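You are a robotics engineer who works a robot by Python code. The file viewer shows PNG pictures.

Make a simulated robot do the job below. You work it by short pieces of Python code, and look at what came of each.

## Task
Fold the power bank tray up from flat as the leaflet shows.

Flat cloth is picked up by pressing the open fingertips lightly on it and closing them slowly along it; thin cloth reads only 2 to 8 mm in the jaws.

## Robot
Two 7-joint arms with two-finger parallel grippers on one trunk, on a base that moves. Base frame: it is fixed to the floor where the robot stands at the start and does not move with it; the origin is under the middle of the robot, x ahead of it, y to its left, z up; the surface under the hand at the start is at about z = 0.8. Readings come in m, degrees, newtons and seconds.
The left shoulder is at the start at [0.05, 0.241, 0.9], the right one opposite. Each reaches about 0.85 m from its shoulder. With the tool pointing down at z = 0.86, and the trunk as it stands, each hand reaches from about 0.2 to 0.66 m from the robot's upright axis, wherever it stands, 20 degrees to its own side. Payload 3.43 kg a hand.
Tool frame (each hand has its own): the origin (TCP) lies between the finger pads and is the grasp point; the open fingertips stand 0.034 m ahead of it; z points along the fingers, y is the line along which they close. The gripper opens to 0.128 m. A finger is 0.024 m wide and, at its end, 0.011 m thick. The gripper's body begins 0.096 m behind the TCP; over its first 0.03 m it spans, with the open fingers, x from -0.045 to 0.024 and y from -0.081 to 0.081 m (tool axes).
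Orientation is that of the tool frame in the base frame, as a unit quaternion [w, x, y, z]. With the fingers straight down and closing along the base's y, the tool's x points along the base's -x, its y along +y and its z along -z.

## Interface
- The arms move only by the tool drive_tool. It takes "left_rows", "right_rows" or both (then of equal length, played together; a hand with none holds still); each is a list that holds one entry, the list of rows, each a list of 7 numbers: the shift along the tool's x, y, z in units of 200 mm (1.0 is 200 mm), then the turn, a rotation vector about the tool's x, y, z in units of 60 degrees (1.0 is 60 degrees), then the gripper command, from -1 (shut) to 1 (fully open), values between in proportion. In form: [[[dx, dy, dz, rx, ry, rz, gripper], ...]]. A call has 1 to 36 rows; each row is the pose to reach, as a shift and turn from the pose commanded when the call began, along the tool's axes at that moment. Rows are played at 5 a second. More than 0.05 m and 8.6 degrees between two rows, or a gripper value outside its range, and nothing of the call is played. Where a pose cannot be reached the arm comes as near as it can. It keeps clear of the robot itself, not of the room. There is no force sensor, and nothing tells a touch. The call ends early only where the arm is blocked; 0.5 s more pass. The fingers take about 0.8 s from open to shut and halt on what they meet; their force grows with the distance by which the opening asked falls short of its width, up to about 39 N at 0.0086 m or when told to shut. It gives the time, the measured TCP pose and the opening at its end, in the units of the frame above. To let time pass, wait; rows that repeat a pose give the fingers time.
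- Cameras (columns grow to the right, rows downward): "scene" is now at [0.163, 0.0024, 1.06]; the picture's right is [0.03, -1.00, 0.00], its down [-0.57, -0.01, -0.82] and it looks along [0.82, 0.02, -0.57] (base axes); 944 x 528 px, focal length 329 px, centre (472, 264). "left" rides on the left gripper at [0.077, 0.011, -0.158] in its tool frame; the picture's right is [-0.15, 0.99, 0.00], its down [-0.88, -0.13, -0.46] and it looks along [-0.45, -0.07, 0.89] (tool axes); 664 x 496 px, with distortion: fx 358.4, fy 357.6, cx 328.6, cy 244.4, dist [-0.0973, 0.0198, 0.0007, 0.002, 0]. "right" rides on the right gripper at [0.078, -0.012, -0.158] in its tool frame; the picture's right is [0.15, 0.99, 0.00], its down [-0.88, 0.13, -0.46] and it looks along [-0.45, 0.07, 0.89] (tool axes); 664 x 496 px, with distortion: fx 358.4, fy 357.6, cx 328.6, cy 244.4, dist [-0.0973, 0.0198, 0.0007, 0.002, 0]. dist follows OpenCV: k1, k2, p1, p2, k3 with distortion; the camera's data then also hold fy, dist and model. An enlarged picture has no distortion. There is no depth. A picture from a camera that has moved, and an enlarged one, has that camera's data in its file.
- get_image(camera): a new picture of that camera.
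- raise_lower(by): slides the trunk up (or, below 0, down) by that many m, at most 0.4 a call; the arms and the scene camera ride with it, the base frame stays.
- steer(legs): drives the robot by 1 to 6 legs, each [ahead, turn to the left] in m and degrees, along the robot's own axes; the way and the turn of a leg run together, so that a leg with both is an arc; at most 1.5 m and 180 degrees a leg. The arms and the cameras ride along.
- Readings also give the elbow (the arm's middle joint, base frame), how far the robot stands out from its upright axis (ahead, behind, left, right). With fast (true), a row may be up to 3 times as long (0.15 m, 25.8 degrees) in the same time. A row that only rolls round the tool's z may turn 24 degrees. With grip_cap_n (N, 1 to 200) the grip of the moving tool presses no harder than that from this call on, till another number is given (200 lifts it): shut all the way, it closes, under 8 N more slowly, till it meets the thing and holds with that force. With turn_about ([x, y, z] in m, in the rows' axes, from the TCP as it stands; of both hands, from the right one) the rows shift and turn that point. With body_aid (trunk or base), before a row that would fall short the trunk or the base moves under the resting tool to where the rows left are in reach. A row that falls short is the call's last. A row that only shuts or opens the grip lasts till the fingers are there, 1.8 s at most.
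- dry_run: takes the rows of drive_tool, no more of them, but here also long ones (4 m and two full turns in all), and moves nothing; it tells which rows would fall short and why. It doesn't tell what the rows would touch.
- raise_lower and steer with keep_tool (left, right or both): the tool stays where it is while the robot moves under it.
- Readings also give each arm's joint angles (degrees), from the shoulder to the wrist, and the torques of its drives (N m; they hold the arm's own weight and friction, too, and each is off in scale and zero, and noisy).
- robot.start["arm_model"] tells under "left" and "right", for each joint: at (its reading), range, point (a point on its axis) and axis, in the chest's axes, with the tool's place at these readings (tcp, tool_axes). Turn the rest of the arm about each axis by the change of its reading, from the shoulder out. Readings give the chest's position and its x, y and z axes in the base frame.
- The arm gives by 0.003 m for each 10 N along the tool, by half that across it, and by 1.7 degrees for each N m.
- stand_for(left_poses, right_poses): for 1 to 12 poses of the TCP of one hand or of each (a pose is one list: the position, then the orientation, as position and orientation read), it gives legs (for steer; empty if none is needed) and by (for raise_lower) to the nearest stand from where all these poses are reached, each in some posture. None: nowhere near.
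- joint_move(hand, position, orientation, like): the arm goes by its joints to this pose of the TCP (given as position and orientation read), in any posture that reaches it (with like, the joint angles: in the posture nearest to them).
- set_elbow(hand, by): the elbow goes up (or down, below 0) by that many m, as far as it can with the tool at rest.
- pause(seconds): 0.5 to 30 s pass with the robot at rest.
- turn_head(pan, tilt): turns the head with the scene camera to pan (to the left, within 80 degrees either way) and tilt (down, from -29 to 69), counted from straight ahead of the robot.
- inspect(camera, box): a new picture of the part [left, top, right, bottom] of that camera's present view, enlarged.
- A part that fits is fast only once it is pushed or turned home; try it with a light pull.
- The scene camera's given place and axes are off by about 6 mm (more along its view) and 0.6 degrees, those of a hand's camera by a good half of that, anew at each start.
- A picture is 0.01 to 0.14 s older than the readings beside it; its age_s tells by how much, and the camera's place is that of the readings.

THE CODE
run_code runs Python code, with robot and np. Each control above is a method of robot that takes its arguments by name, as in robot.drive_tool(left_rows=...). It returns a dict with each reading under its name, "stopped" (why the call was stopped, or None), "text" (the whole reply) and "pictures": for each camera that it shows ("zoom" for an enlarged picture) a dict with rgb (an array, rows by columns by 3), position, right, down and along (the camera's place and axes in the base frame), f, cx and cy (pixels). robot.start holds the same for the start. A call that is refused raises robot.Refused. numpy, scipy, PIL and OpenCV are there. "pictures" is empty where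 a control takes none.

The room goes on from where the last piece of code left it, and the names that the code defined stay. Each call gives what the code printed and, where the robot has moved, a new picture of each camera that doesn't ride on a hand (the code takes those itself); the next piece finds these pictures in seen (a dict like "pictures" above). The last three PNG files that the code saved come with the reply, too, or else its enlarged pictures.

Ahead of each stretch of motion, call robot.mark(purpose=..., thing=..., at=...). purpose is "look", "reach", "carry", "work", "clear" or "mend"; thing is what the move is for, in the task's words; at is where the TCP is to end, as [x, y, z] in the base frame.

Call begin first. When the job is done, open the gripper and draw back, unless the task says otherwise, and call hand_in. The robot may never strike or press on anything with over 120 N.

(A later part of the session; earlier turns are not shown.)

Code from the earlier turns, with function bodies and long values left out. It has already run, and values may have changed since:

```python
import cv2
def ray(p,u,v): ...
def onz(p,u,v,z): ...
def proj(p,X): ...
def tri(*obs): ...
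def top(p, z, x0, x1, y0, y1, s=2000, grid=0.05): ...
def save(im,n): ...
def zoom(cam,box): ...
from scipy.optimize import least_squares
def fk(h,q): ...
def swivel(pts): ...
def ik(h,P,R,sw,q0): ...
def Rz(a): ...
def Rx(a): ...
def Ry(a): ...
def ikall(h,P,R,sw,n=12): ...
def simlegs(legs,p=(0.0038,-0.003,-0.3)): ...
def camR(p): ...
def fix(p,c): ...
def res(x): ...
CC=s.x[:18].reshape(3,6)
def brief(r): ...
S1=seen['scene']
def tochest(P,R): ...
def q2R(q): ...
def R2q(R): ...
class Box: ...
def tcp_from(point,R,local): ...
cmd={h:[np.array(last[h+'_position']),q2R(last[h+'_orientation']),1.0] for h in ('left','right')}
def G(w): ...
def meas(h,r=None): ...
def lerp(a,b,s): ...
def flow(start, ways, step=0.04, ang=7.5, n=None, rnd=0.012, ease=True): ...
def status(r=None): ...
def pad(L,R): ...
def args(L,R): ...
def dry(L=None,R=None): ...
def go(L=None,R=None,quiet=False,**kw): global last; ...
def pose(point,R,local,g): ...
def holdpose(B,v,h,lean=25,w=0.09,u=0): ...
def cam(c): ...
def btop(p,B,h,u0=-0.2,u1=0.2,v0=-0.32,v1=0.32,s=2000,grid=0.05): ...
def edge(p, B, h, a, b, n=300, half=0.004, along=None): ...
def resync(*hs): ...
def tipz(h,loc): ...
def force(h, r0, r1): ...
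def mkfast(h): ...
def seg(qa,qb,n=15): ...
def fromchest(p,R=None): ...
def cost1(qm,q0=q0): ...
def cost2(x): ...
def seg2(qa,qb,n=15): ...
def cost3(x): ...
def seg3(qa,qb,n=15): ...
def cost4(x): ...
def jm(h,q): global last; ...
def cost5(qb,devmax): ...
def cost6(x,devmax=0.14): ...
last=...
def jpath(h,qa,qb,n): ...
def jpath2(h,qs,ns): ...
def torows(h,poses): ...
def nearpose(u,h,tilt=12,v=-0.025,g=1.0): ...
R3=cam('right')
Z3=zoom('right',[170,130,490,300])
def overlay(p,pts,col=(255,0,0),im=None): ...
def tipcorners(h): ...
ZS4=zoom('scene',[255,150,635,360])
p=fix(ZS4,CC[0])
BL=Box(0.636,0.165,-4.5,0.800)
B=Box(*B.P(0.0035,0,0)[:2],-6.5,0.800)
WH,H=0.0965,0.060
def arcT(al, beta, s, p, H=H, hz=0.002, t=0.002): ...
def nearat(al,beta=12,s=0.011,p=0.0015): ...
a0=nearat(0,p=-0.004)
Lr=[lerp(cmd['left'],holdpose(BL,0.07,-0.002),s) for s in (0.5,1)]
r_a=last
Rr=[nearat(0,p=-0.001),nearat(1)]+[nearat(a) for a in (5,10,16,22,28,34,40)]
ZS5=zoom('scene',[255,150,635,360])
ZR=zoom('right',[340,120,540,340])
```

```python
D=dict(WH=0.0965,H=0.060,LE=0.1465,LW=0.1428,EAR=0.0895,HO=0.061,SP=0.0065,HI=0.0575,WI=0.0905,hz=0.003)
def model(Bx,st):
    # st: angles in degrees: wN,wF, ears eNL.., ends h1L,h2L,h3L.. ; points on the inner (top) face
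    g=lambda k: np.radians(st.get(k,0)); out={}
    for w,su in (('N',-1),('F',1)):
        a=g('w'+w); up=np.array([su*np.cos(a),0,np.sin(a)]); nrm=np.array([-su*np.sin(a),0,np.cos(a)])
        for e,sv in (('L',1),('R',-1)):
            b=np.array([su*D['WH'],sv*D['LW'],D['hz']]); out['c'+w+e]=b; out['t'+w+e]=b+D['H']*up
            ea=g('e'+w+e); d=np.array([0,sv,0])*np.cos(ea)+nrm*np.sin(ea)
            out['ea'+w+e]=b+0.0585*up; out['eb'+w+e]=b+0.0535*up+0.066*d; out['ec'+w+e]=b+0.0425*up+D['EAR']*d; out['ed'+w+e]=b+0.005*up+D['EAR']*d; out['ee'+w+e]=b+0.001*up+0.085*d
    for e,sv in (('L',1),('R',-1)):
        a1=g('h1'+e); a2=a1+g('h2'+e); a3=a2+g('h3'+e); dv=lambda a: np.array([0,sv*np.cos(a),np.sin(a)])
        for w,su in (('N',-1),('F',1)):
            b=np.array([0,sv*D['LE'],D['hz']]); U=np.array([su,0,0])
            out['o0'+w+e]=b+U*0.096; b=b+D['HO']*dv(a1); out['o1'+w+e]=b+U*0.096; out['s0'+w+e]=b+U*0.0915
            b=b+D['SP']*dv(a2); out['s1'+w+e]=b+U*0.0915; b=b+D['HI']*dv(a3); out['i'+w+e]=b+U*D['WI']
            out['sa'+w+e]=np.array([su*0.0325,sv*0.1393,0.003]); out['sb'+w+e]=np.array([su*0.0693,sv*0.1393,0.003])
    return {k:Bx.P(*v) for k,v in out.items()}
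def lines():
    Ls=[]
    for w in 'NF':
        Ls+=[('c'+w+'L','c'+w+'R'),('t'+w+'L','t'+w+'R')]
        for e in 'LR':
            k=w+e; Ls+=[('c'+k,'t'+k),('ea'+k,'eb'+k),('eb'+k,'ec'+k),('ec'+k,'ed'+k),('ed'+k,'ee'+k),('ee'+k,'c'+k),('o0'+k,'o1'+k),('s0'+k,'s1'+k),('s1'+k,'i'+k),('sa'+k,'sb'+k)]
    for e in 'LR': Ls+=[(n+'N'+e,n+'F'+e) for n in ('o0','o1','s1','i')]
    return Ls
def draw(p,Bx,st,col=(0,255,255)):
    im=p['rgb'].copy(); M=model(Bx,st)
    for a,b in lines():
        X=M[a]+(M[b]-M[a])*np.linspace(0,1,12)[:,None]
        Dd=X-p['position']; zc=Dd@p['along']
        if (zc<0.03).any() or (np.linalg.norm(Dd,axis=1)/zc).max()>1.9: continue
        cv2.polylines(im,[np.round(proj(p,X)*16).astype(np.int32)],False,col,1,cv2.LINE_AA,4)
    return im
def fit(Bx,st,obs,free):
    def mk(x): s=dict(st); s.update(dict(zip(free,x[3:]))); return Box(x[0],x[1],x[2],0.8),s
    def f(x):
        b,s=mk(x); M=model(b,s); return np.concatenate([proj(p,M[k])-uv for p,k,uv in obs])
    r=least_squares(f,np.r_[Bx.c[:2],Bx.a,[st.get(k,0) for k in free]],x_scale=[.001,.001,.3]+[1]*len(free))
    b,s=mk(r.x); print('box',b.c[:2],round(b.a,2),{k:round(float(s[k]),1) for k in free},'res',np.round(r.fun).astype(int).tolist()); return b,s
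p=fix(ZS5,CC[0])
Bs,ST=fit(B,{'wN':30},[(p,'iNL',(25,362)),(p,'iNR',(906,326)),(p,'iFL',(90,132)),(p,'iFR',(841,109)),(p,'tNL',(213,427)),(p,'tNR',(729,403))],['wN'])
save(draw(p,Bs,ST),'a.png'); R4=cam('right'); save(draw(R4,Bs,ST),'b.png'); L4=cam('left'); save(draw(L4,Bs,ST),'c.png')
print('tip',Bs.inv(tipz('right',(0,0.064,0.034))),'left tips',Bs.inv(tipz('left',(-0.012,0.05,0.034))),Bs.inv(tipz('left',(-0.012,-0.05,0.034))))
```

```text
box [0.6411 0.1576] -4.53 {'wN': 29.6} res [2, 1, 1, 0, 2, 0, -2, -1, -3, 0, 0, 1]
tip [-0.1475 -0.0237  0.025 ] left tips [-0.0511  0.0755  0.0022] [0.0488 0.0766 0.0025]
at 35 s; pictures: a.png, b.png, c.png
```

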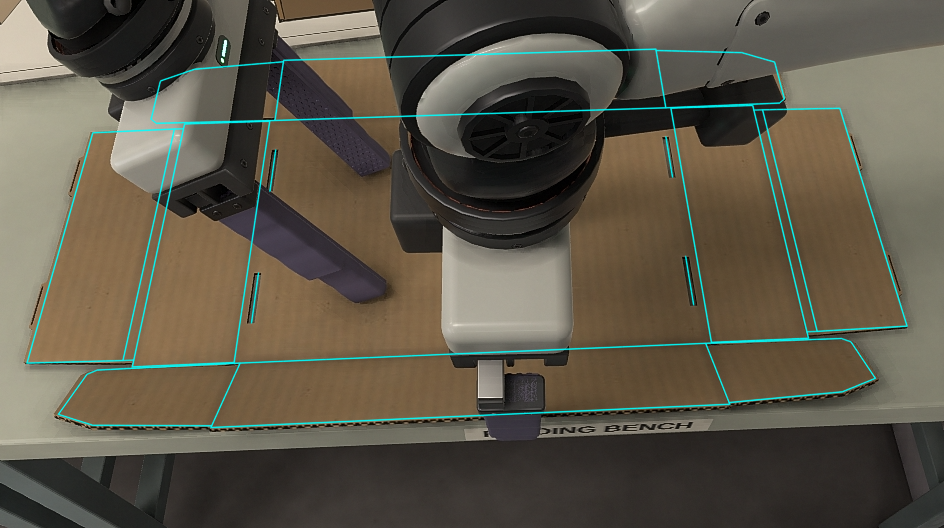

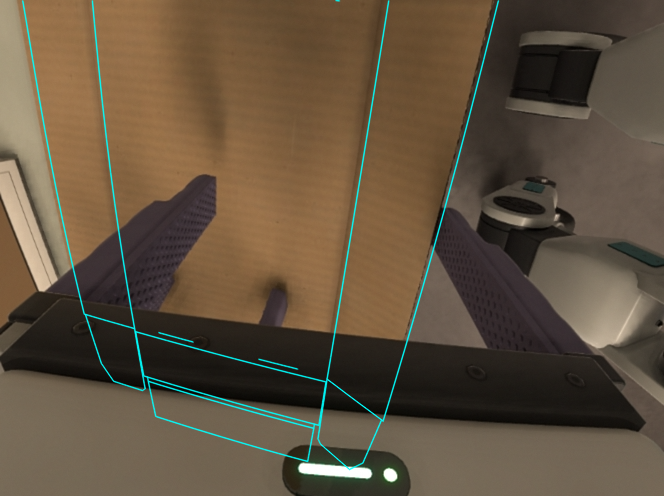

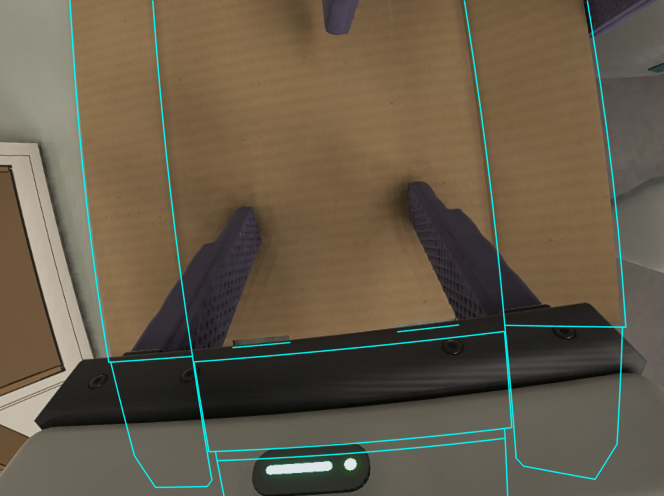

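```python
B=Box(*Bs.P(0.0025,0,0)[:2],Bs.a,0.8)
def nearat2(al,s,off=(0,0),p=0.0,beta=12):
    d,h=arcT(al,beta,s,p); return nearpose(-WH+d+off[0],h+off[1],beta,v=-0.024)
print(B.inv(cmd['right'][0]+cmd['right'][1]@np.array([0,0.064,0.034])),arcT(30,12,0.005,0))
als=[31,36,42,48,55,62,69,76,83,90,97,102,105]
Rr=[nearat2(a,np.interp(a,[50,80],[0.005,0.012]),(np.interp(a,[30,80],[0.0017,0.0015]),np.interp(a,[30,70],[0.003,0.0]))) for a in als]
Lr=[holdpose(BL,0.07,-0.0045)]
go(L=Lr,R=Rr); r_b=last
ZS6=zoom('scene',[255,150,635,360]); R5=cam('right'); L5=cam('left')
save(ZS6['rgb'],'a.png'); save(np.hstack([L5['rgb'],R5['rgb']]),'b.png')
print('tip',B.inv(tipz('right',(0,0.064,0.034))))
```

```text
[-0.1472 -0.0231  0.0286] (np.float64(-0.05192196577297752), np.float64(0.025377211188762086))
t 38.3 stopped None
  left [0.6462 0.2374 0.8381] err mm [ 4.4 -0.9  6.7] deg [-0.68 -0.15  0.72] gap 0.0897 
      q [103.7, 31.4, -127.2, 98.1, -60.0, 38.8, -46.1] tq [4.64, -0.38, -1.54, 1.23, -0.98, 2.16, -0.43] elb [0.5144, 0.5588, 1.2033]
  right [0.61   0.1373 0.8956] err mm [-2.8  1.5  0.2] deg [-0.15  1.13  0.19] gap 0.1281 
      q [82.6, 19.3, -86.1, 106.6, 72.8, -93.5, -0.8] tq [13.28, 0.48, 6.43, -1.01, -1.08, -0.06, -0.01] elb [0.5234, -0.1551, 1.1121]
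tip [-0.0883 -0.0231  0.0501]
at 38 s; pictures: scene, a.png, b.png
```

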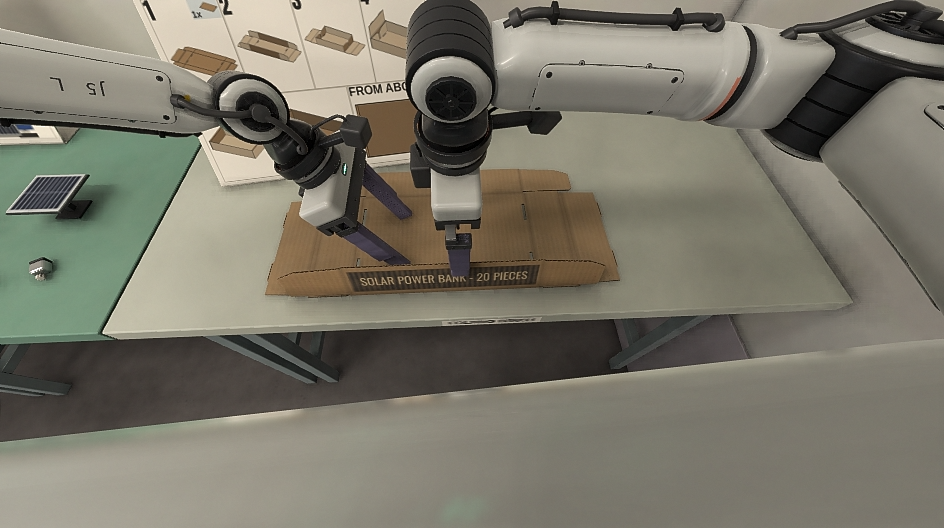

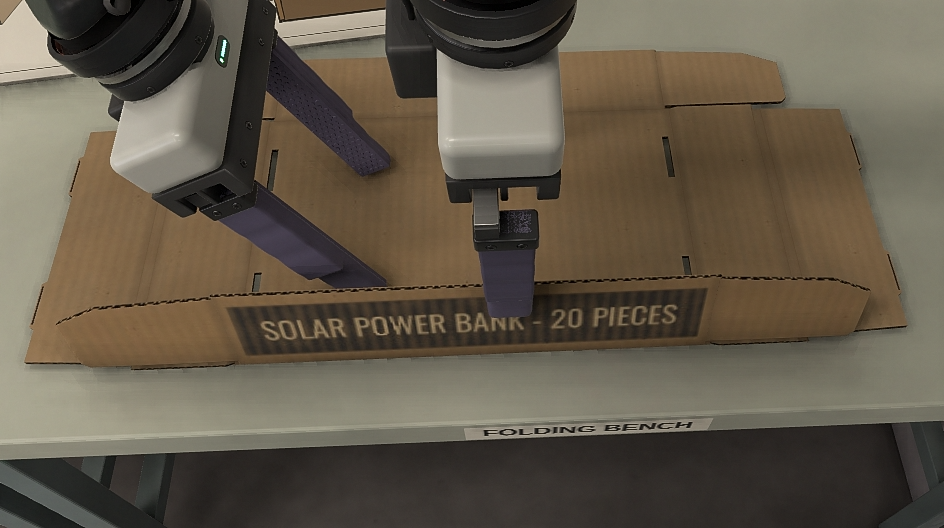

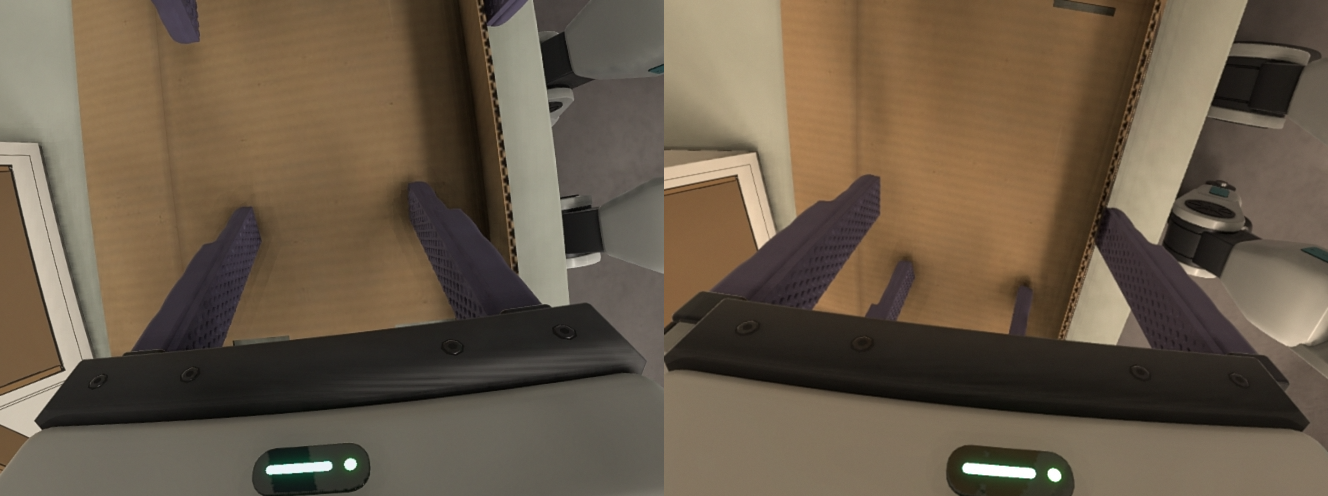

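```python
p=fix(ZS6,CC[0])
base=[(p,'iNL',(25,362)),(p,'iNR',(906,326)),(p,'iFL',(90,132)),(p,'iFR',(841,109))]
fit(Bs,{'wN':100},base+[(p,'tNL',(212,294)),(p,'tNR',(719,274))],['wN'])
go(R=[nearat2(a,0.012) for a in (96,86,76,68)])
ZS7=zoom('scene',[255,150,635,360]); R6=cam('right'); L6=cam('left')
save(ZS7['rgb'],'a.png'); save(np.hstack([L6['rgb'],R6['rgb']]),'b.png')
print('tip',B.inv(tipz('right',(0,0.064,0.034))), 'F',force('right',last,r_b))
```

```text
box [0.6405 0.158 ] -4.6 {'wN': 105.2} res [1, 1, 0, 1, 2, 1, -2, 0, -1, 0, 0, 0]
t 39.6 stopped None
  left [0.6462 0.2374 0.8381] err mm [ 4.4 -0.9  6.7] deg [-0.52 -0.15  0.72] gap 0.0897 
      q [103.7, 31.4, -127.2, 98.2, -60.1, 38.8, -46.0] tq [5.24, -0.34, -1.67, 1.38, -1.14, 1.92, -0.37] elb [0.5144, 0.5588, 1.2033]
  right [0.5796 0.1387 0.8911] err mm [ 0.5  0.3 -0.6] deg [-0.16  0.31 -0.05] gap 0.1281 
      q [81.5, 19.3, -86.9, 113.1, 71.2, -94.8, 5.6] tq [13.2, -0.69, 8.19, 0.82, -0.44, 0.0, 0.14] elb [0.5255, -0.1571, 1.1054]
tip [-0.1181 -0.0238  0.0448] F [-3.9244  0.7415  5.8481]
at 40 s; pictures: scene, a.png, b.png
```

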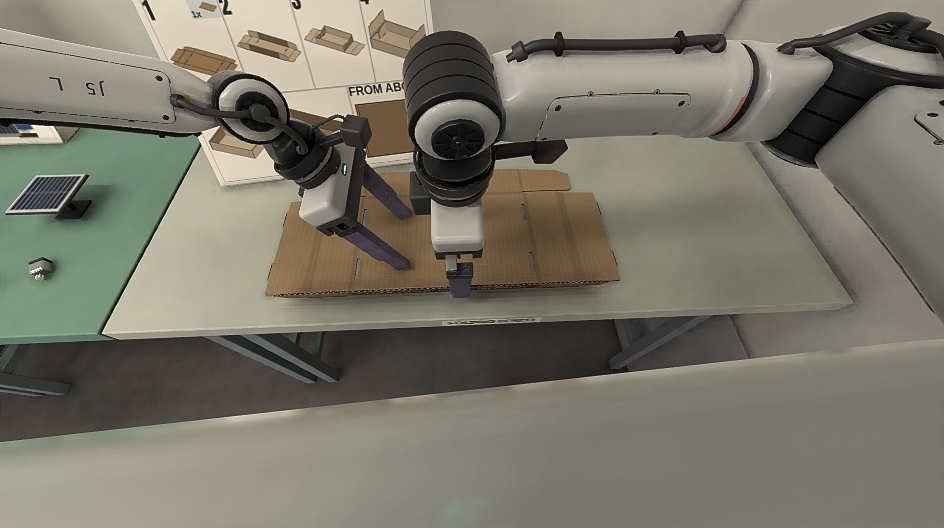

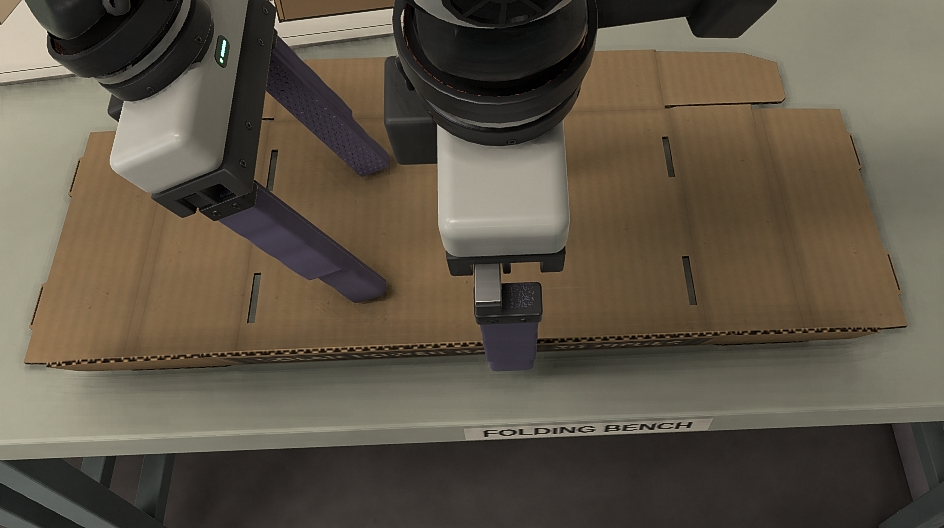

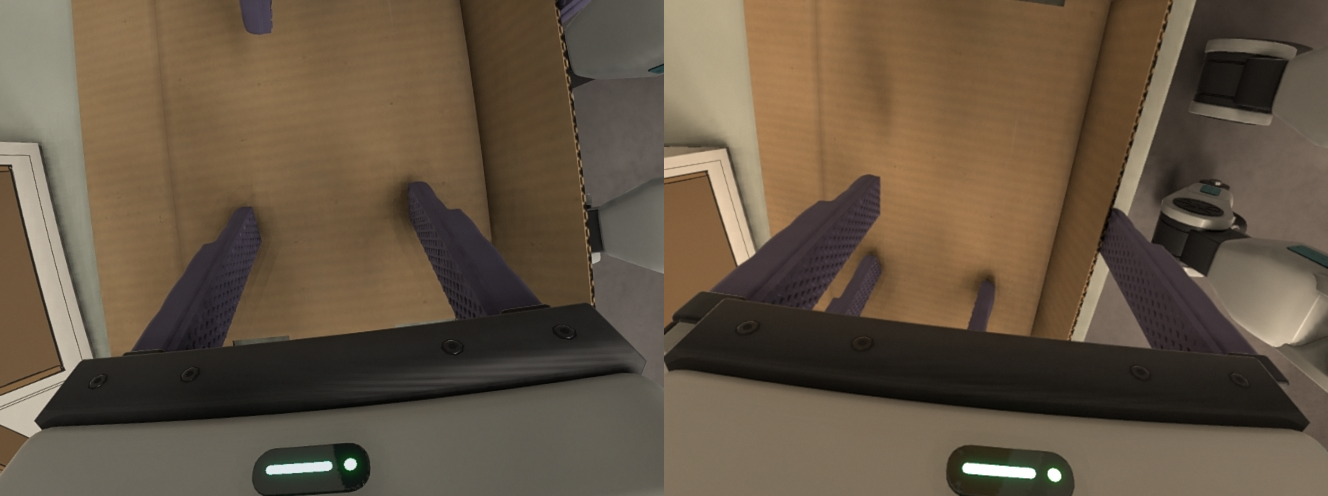

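```python
p=fix(ZS7,CC[0])
base=[(p,'iNL',(25,362)),(p,'iNR',(906,326)),(p,'iFL',(90,132)),(p,'iFR',(841,109))]
fit(Bs,{'wN':70},base+[(p,'tNL',(205,352)),(p,'tNR',(728,332))],['wN'])
ZR=zoom('right',[390,170,490,290]); save(ZR['rgb'],'a.png')
ZL=zoom('left',[520,0,640,90]); save(ZL['rgb'],'b.png')
save(zoom('scene',[260,250,400,320])['rgb'],'c.png')
```

```text
box [0.6409 0.1578] -4.62 {'wN': 70.4} res [1, 0, 0, 0, 3, 0, -2, -1, -3, 1, 1, -1]
at 40 s; pictures: a.png, b.png, c.png
```

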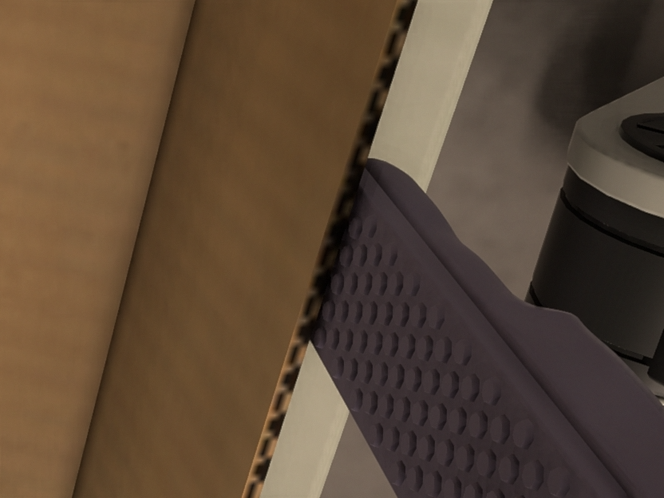

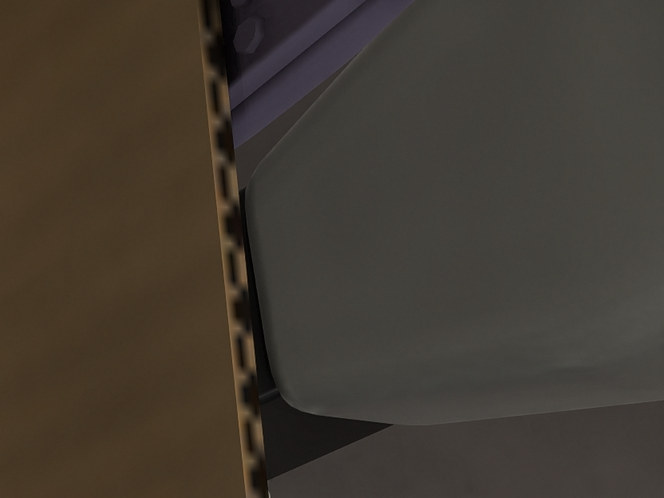

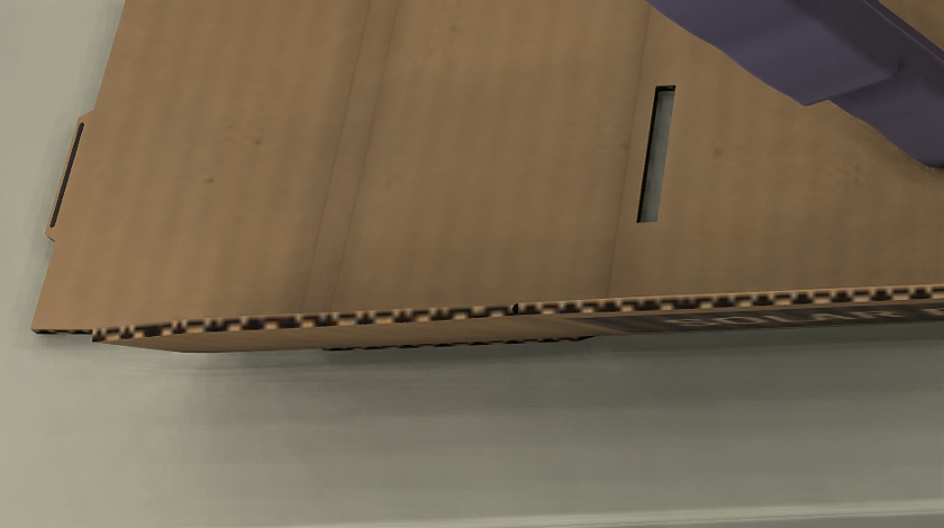

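```python
go(R=[nearat2(a,0.013,p=-0.001) for a in (60,52,45)])
ZS8=zoom('scene',[255,150,635,360]); R7=cam('right'); L7=cam('left')
save(ZS8['rgb'],'a.png'); save(np.hstack([L7['rgb'],R7['rgb']]),'b.png'); save(zoom('right',[390,170,490,290])['rgb'],'c.png')
print('tip',B.inv(tipz('right',(0,0.064,0.034))))
```

```text
t 40.6 stopped None
  left [0.6462 0.2374 0.8381] err mm [ 4.4 -0.9  6.7] deg [-0.68 -0.15  0.72] gap 0.0897 
      q [103.6, 31.4, -127.3, 98.2, -60.1, 38.7, -46.0] tq [4.52, -0.46, -1.56, 0.84, -1.16, 1.95, -0.4] elb [0.5148, 0.5591, 1.2049]
  right [0.5602 0.1438 0.8753] err mm [ 1.3  3.8 -1.4] deg [-0.23  0.22 -0.14] gap 0.1281 
      q [80.1, 18.9, -89.1, 116.2, 69.0, -94.3, 9.5] tq [12.27, -0.45, 7.36, 0.65, -0.12, -0.06, -0.02] elb [0.5224, -0.1532, 1.0968]
tip [-0.1378 -0.0202  0.0289]
at 41 s; pictures: scene, a.png, b.png, c.png
```

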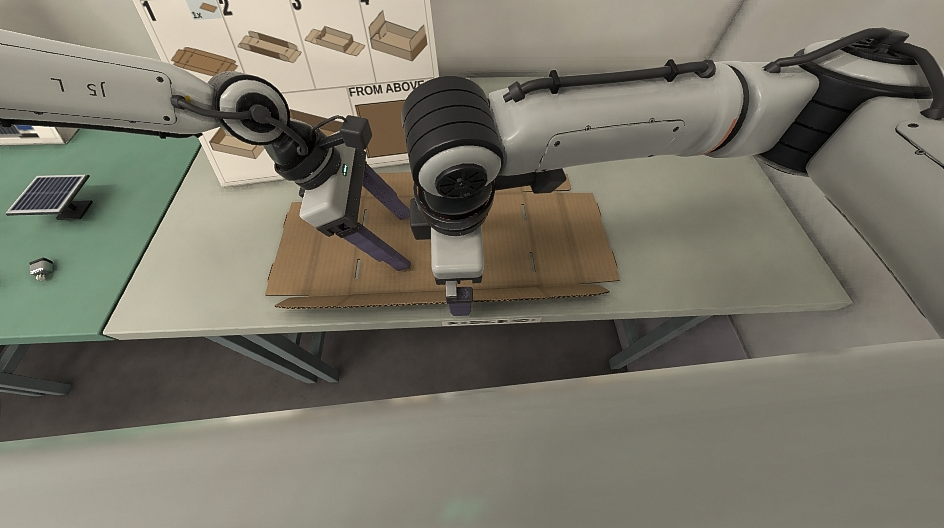

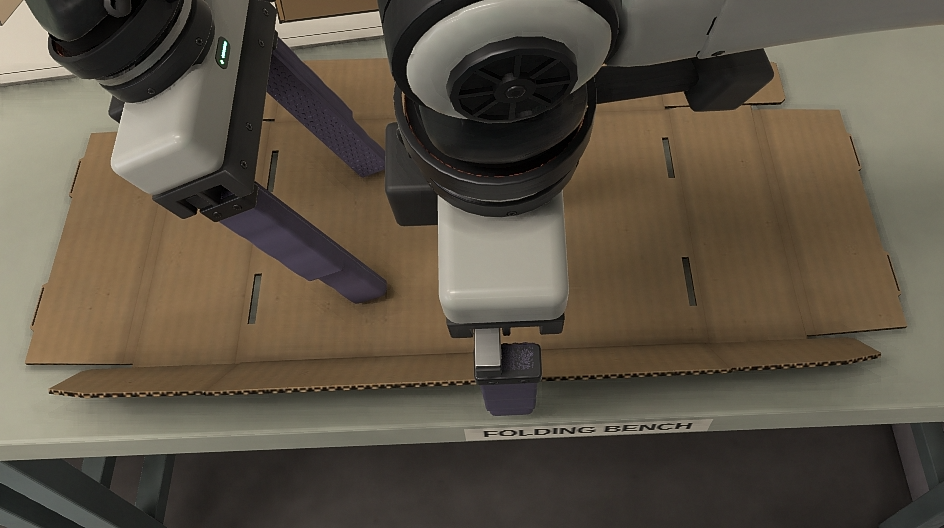

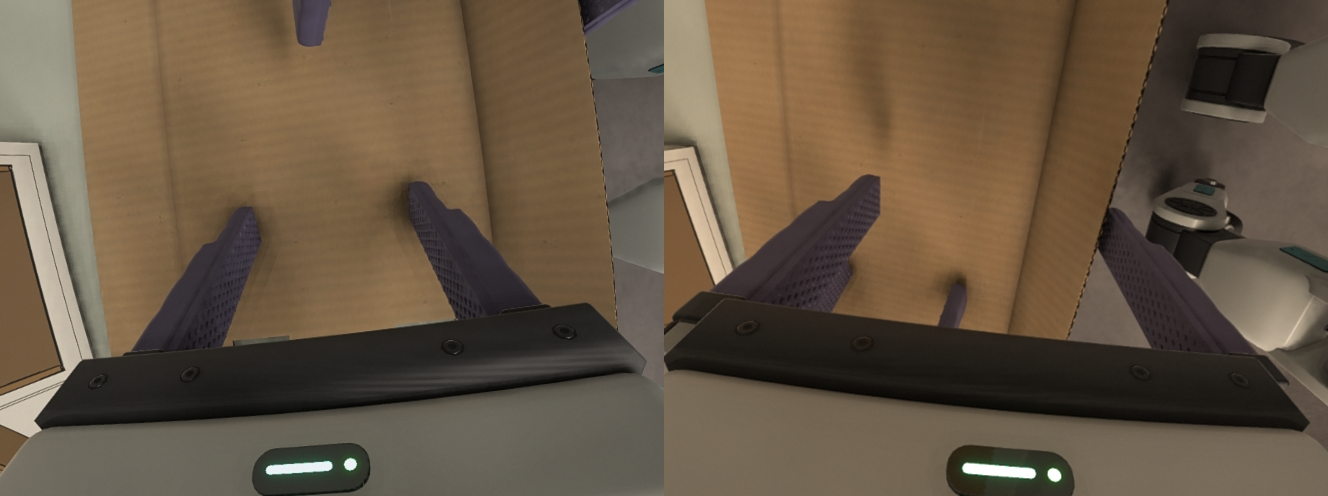

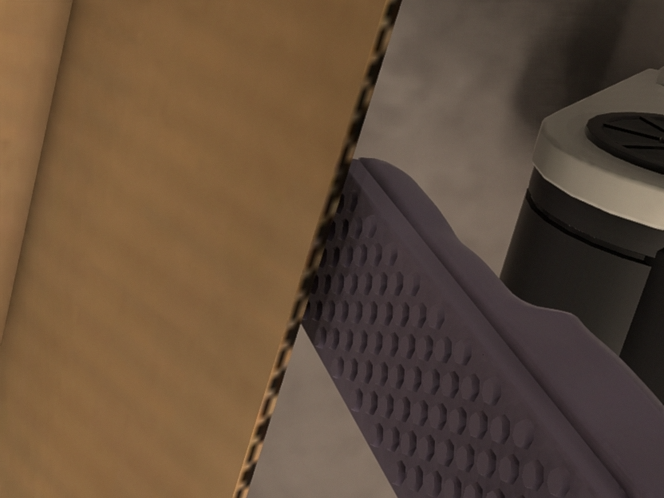

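```python
p=fix(ZS8,CC[0])
base=[(p,'iNL',(26,363)),(p,'iNR',(906,327)),(p,'iFL',(90,133)),(p,'iFR',(841,110))]
b8,s8=fit(Bs,{'wN':50},base+[(p,'tNL',(205,391)),(p,'tNR',(732,369))],['wN'])
# wall's top edge from the two hand cameras: planes through each camera's view of the outer edge
def plane(p,a,b):
    o,d1=ray(p,*a); _,d2=ray(p,*b); n=np.cross(d1,d2); return o,n/np.linalg.norm(n)
ZRz=zoom('right',[390,170,490,290]); 
o1,n1=plane(ZRz,(402,0),(247,497)); o2,n2=plane(p,(205,397),(732,375))
A=np.array([n1,n2,B.R[:,1]]); X=np.linalg.solve(A,[n1@o1,n2@o2,B.R[:,1]@B.P(0,-0.022,0)]); print('outer edge',B.inv(X))
P,R=meas('right'); print('in tool frame',R.T@(X-P))
```

```text
box [0.6405 0.1577] -4.57 {'wN': 51.3} res [1, 1, 0, 0, 3, 1, -2, 0, -1, 0, -1, 0]
outer edge [-0.1375 -0.022   0.0422]
in tool frame [0.0019 0.061  0.0211]
at 41 s; pictures: 133_zoom.png
```

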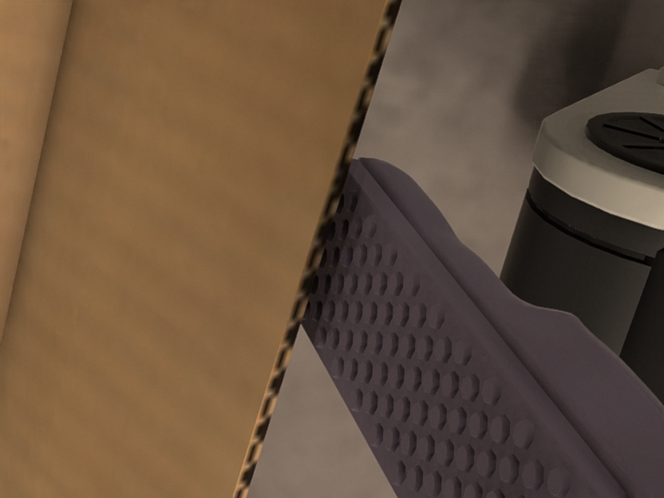

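```python
BH=Box(*BL.P(0.004,0,0)[:2],-4.0,0.8)
Lr=[holdpose(BH,0.07,-0.003,w=w) for w in (0.075,0.058,0.042,0.042)]+[holdpose(BH,0.07,-0.004,w=0.042)]
Rr=[nearat2(a,0.012,p=0.001) for a in (52,62,73,84,95,105,114,122,130)]
go(L=Lr,R=Rr)
print('tip',B.inv(tipz('right',(0,0.064,0.034))))
save(np.hstack([cam('left')['rgb'],cam('right')['rgb']]),'b.png')
```

```text
t 42.8 stopped None
  left [0.6461 0.237  0.8382] err mm [ 1.  -1.   6.3] deg [-0.35 -0.34  0.18] gap 0.0428 
      q [103.7, 31.0, -127.4, 98.1, -60.5, 38.7, -45.5] tq [8.06, 0.33, 0.42, -1.31, -1.24, 0.18, -0.22] elb [0.5154, 0.5577, 1.2015]
  right [0.6304 0.1369 0.8894] err mm [-0.5  2.6  3.4] deg [-0.07  1.2   0.2 ] gap 0.1281 
      q [81.9, 18.8, -86.3, 102.2, 72.0, -92.0, -4.4] tq [12.68, 0.13, 5.91, -0.42, -1.02, 0.19, 0.07] elb [0.525, -0.1522, 1.1093]
tip [-0.068  -0.0218  0.044 ]
at 43 s; pictures: scene, b.png
```

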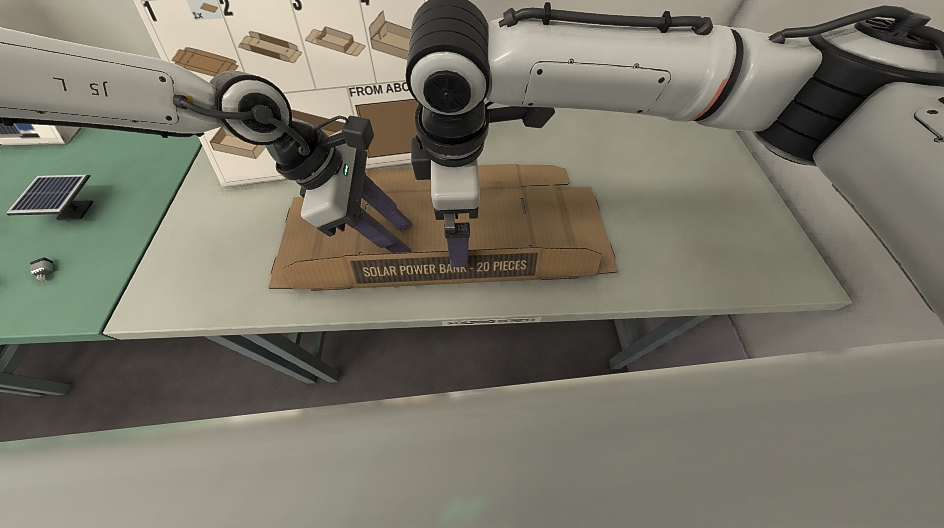

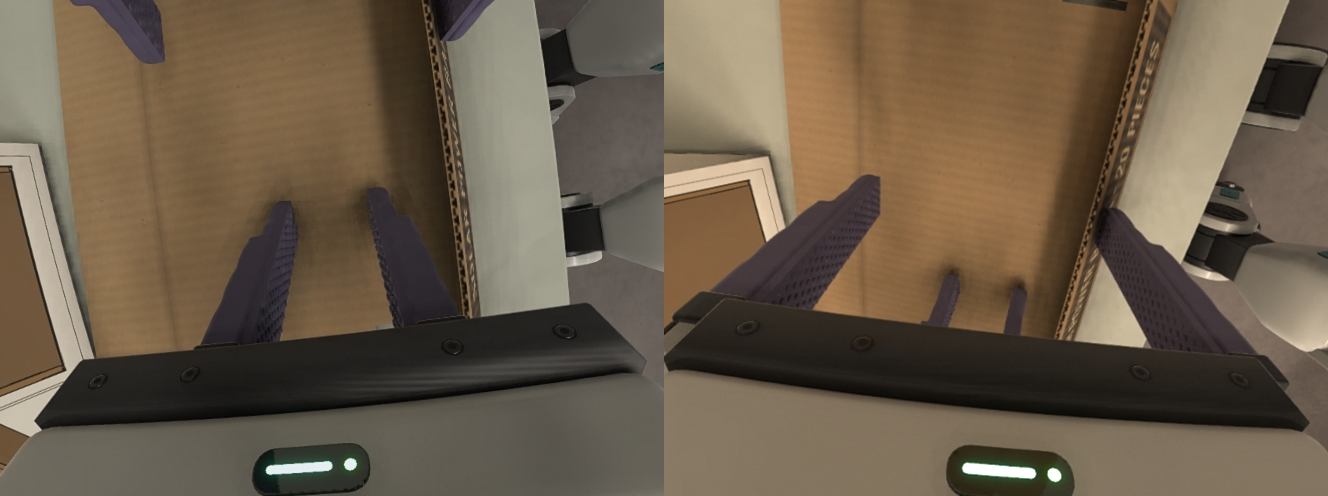

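```python
ZS9=zoom('scene',[255,150,635,360]); save(ZS9['rgb'],'a.png')
S9=cam('scene'); L9=cam('left'); R9=cam('right')
Bx=Box(*Bs.P(0.013,0,0)[:2],Bs.a,0.8)
t1=btop(fix(S1,CC[0]),Bx,0.003,0.05,0.3,-0.1,0.45,s=2000); t2=btop(fix(S9,CC[0]),Bx,0.003,0.05,0.3,-0.1,0.45,s=2000)
save(np.vstack([t1,t2]),'b.png')
save(np.vstack([btop(L9,Bx,0.003,0.05,0.3,-0.1,0.45,s=2000),btop(R9,Bx,0.003,0.05,0.3,-0.1,0.45,s=2000)]),'c.png')
```

```text
at 43 s; pictures: a.png, b.png, c.png
```

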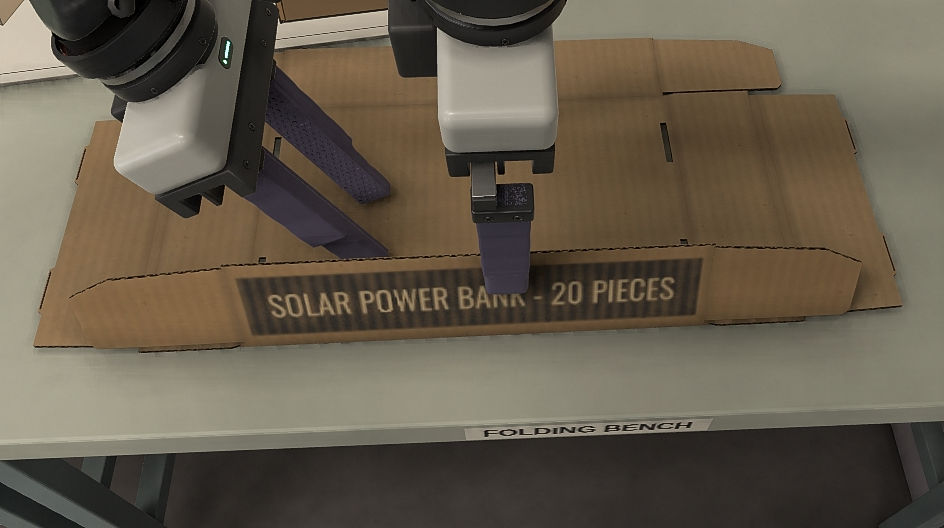

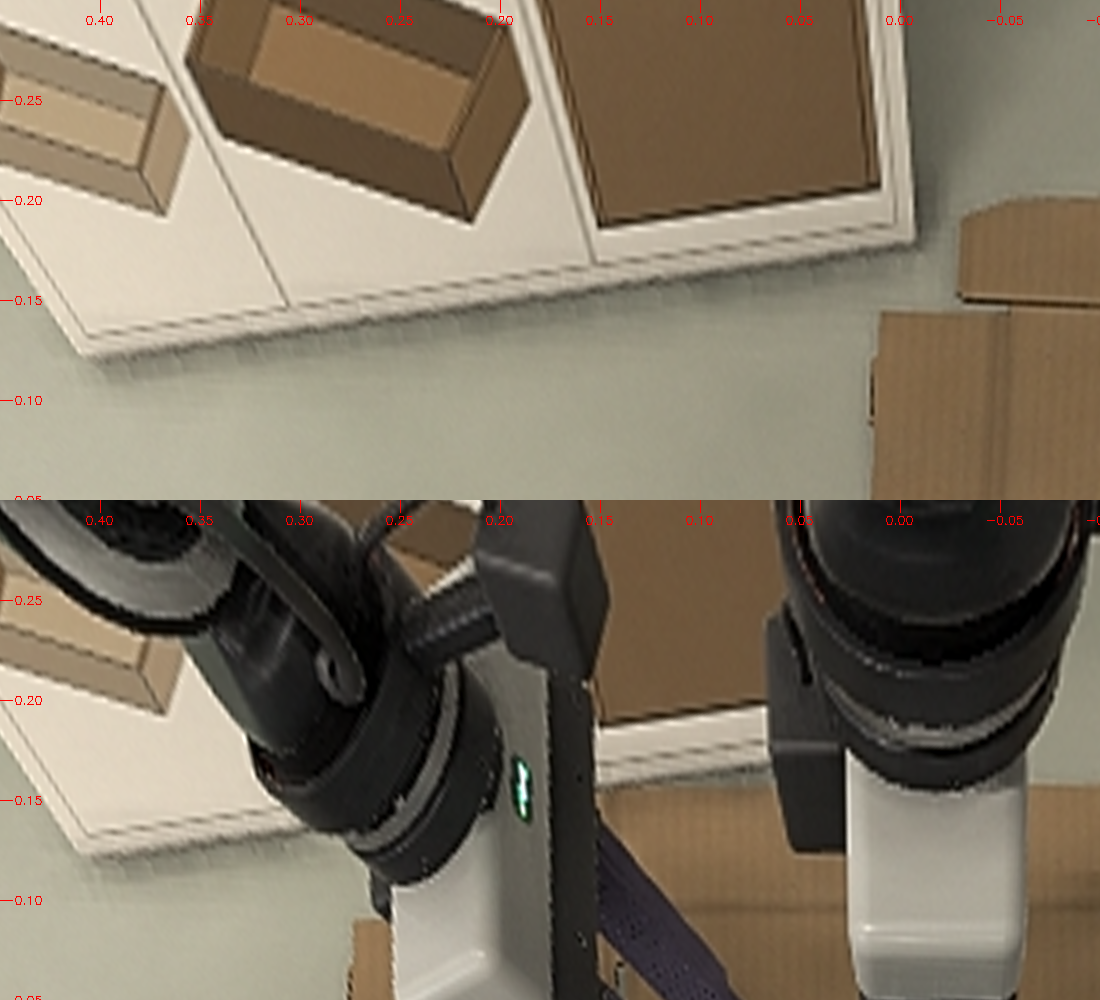

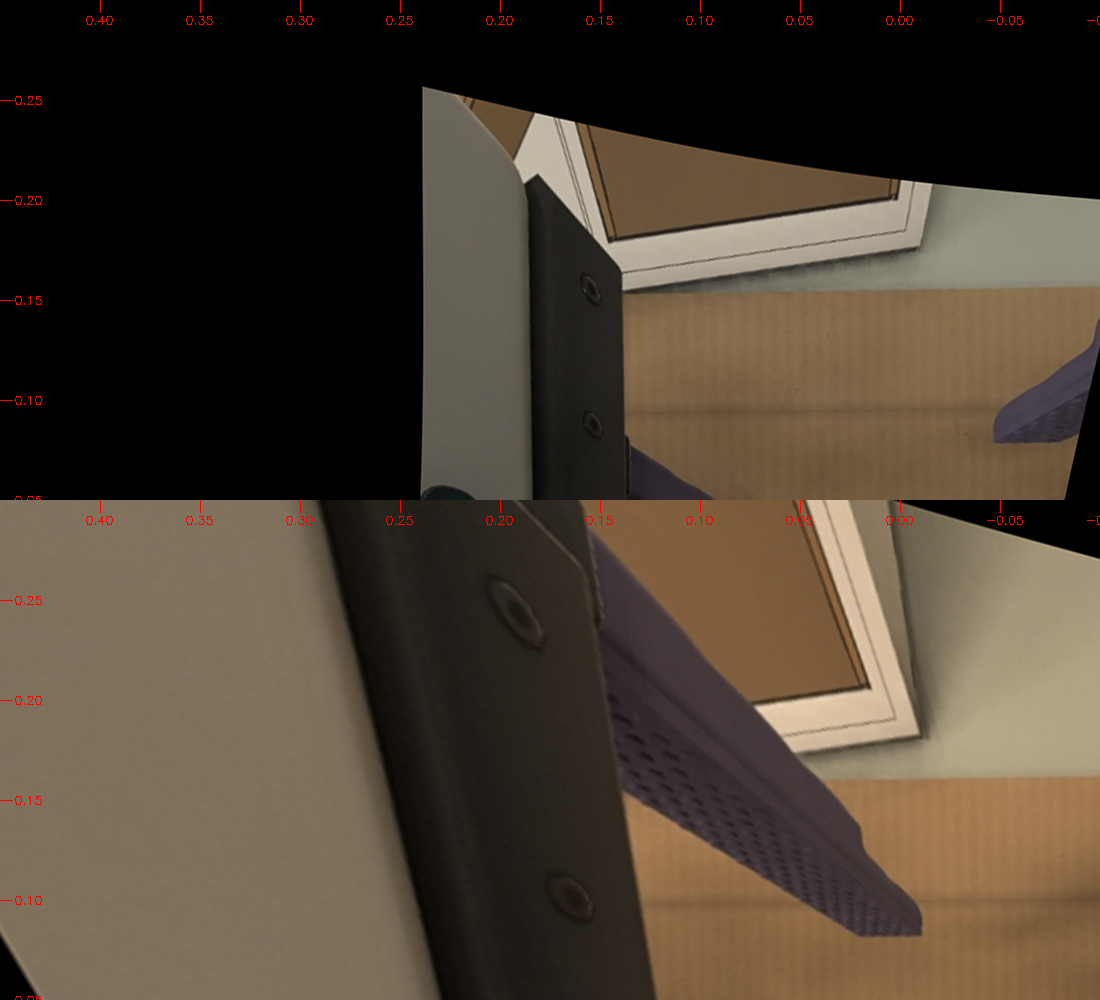

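```python
p=fix(ZS9,CC[0])
Bs,ST=fit(Bx,{'wN':115},[(p,'iNL',(34,346)),(p,'iNR',(901,305)),(p,'iFL',(95,122)),(p,'iFR',(835,95)),(p,'tFR',(653,38)),(p,'tNL',(221,266)),(p,'tNR',(715,243))],['wN'])
B9=Box(*Bs.P(0.0025,0,0)[:2],Bs.a,0.8)
print('left tips',B9.inv(tipz('left',(-0.012,0.027,0.034))),B9.inv(tipz('left',(-0.012,-0.027,0.034))),'right tip',B9.inv(tipz('right',(0,0.064,0.034))))
Lr=[];Rr=[]; n=7; c0=list(cmd['left'])
for i in range(1,n+1):
    s=i/n; sh=B9.R@np.array([-0.026*s,0,0]); B=Box(*(B9.c+sh)[:2],B9.a,0.8)
    Lr.append([c0[0]+sh,c0[1],c0[2]]); Rr.append(nearat2(117+(144-117)*s,0.012,p=0.002))
go(L=Lr,R=Rr)
print('tip',B.inv(tipz('right',(0,0.064,0.034))))
ZS10=zoom('scene',[255,150,635,360]); save(ZS10['rgb'],'a.png')
save(np.hstack([cam('left')['rgb'],cam('right')['rgb']]),'b.png')
```

```text
box [0.6536 0.1561] -4.13 {'wN': 113.8} res [1, 1, 0, 1, 2, 0, -1, -1, -1, -1, 0, 0, -1, 1]
left tips [-0.0425  0.0763  0.0022] [0.0115 0.0766 0.0025] right tip [-0.0807 -0.0208  0.044 ]
t 44.5 stopped None
  left [0.6272 0.2387 0.8387] err mm [ 8.  -1.2  6.8] deg [-0.39 -1.32  0.23] gap 0.0411 
      q [105.1, 33.4, -127.4, 104.1, -66.4, 37.2, -39.6] tq [4.08, -0.78, -0.88, 4.25, 0.79, 2.61, -0.06] elb [0.507, 0.5674, 1.2055]
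  right [0.6253 0.1343 0.88  ] err mm [-1.   0.3  3.2] deg [0.09 0.95 0.47] gap 0.1281 
      q [81.9, 19.6, -87.4, 104.1, 71.5, -91.0, -3.9] tq [13.2, 1.1, 6.55, -0.64, -1.02, 0.02, 0.07] elb [0.5239, -0.1569, 1.1058]
tip [-0.0594 -0.0243  0.0344]
at 45 s; pictures: scene, a.png, b.png
```

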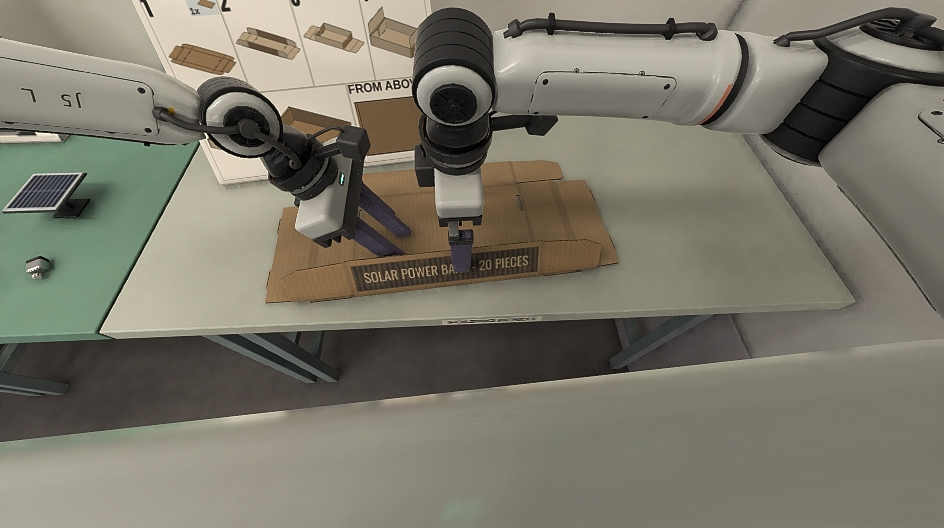

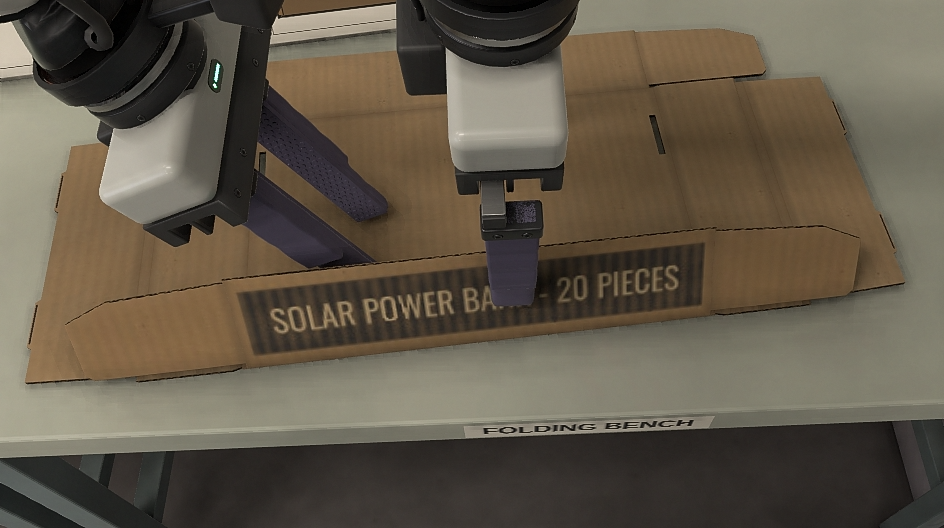

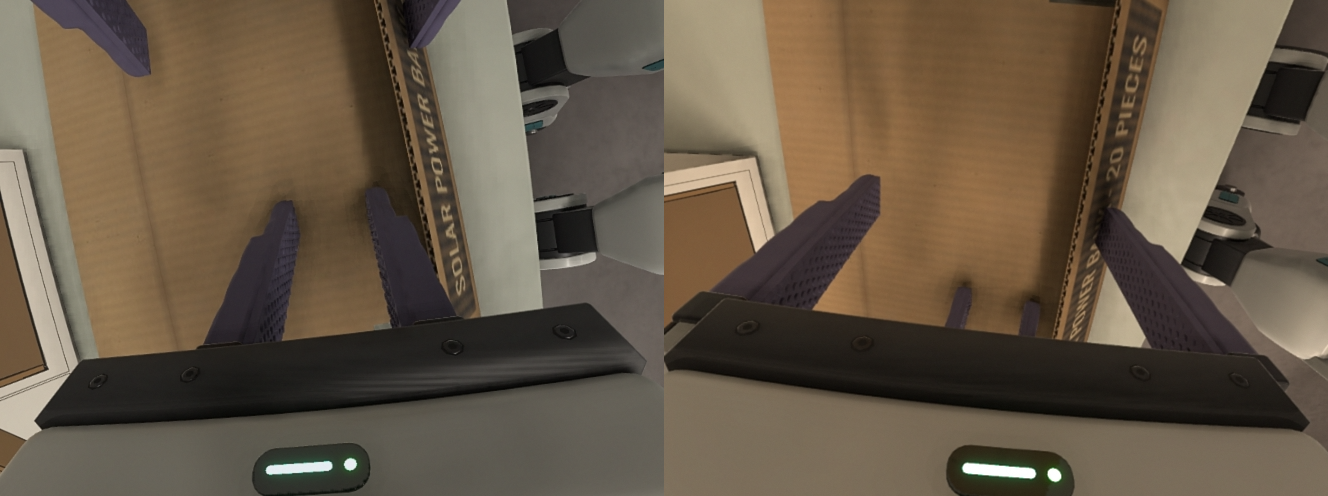

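```python
p=fix(ZS10,CC[0])
Bs,ST=fit(Bs,{'wN':125},[(p,'iNL',(26,382)),(p,'iNR',(904,282)),(p,'iFL',(71,146)),(p,'iFR',(820,77)),(p,'tFR',(633,30)),(p,'tNL',(222,280)),(p,'tNR',(715,227))],['wN'])
B=Box(*Bs.P(0.0025,0,0)[:2],Bs.a,0.8)
print('left tips',B.inv(tipz('left',(-0.012,0.026,0.034))),B.inv(tipz('left',(-0.012,-0.026,0.034))),'right tip',B.inv(tipz('right',(0,0.064,0.034))))
save(draw(p,Bs,ST),'a.png'); save(np.hstack([draw(cam('left'),Bs,ST),draw(cam('right'),B,ST)]),'b.png')
print(last['chest position'],last['chest axes'])
```

```text
box [0.6477 0.1594] 0.1 {'wN': 120.3} res [1, 1, -1, 1, 2, 0, -2, 0, 1, -1, 0, 0, -1, 0]
left tips [-0.0483  0.0774  0.0022] [0.0036 0.0739 0.0035] right tip [-0.0812 -0.0213  0.0344]
[0.1845, 0.1779, 1.145] [[0.9997, -0.0257, 0.0012], [0.0257, 0.9997, 0.0001], [-0.0012, -0.0001, 1.0]]
at 45 s; pictures: a.png, b.png
```

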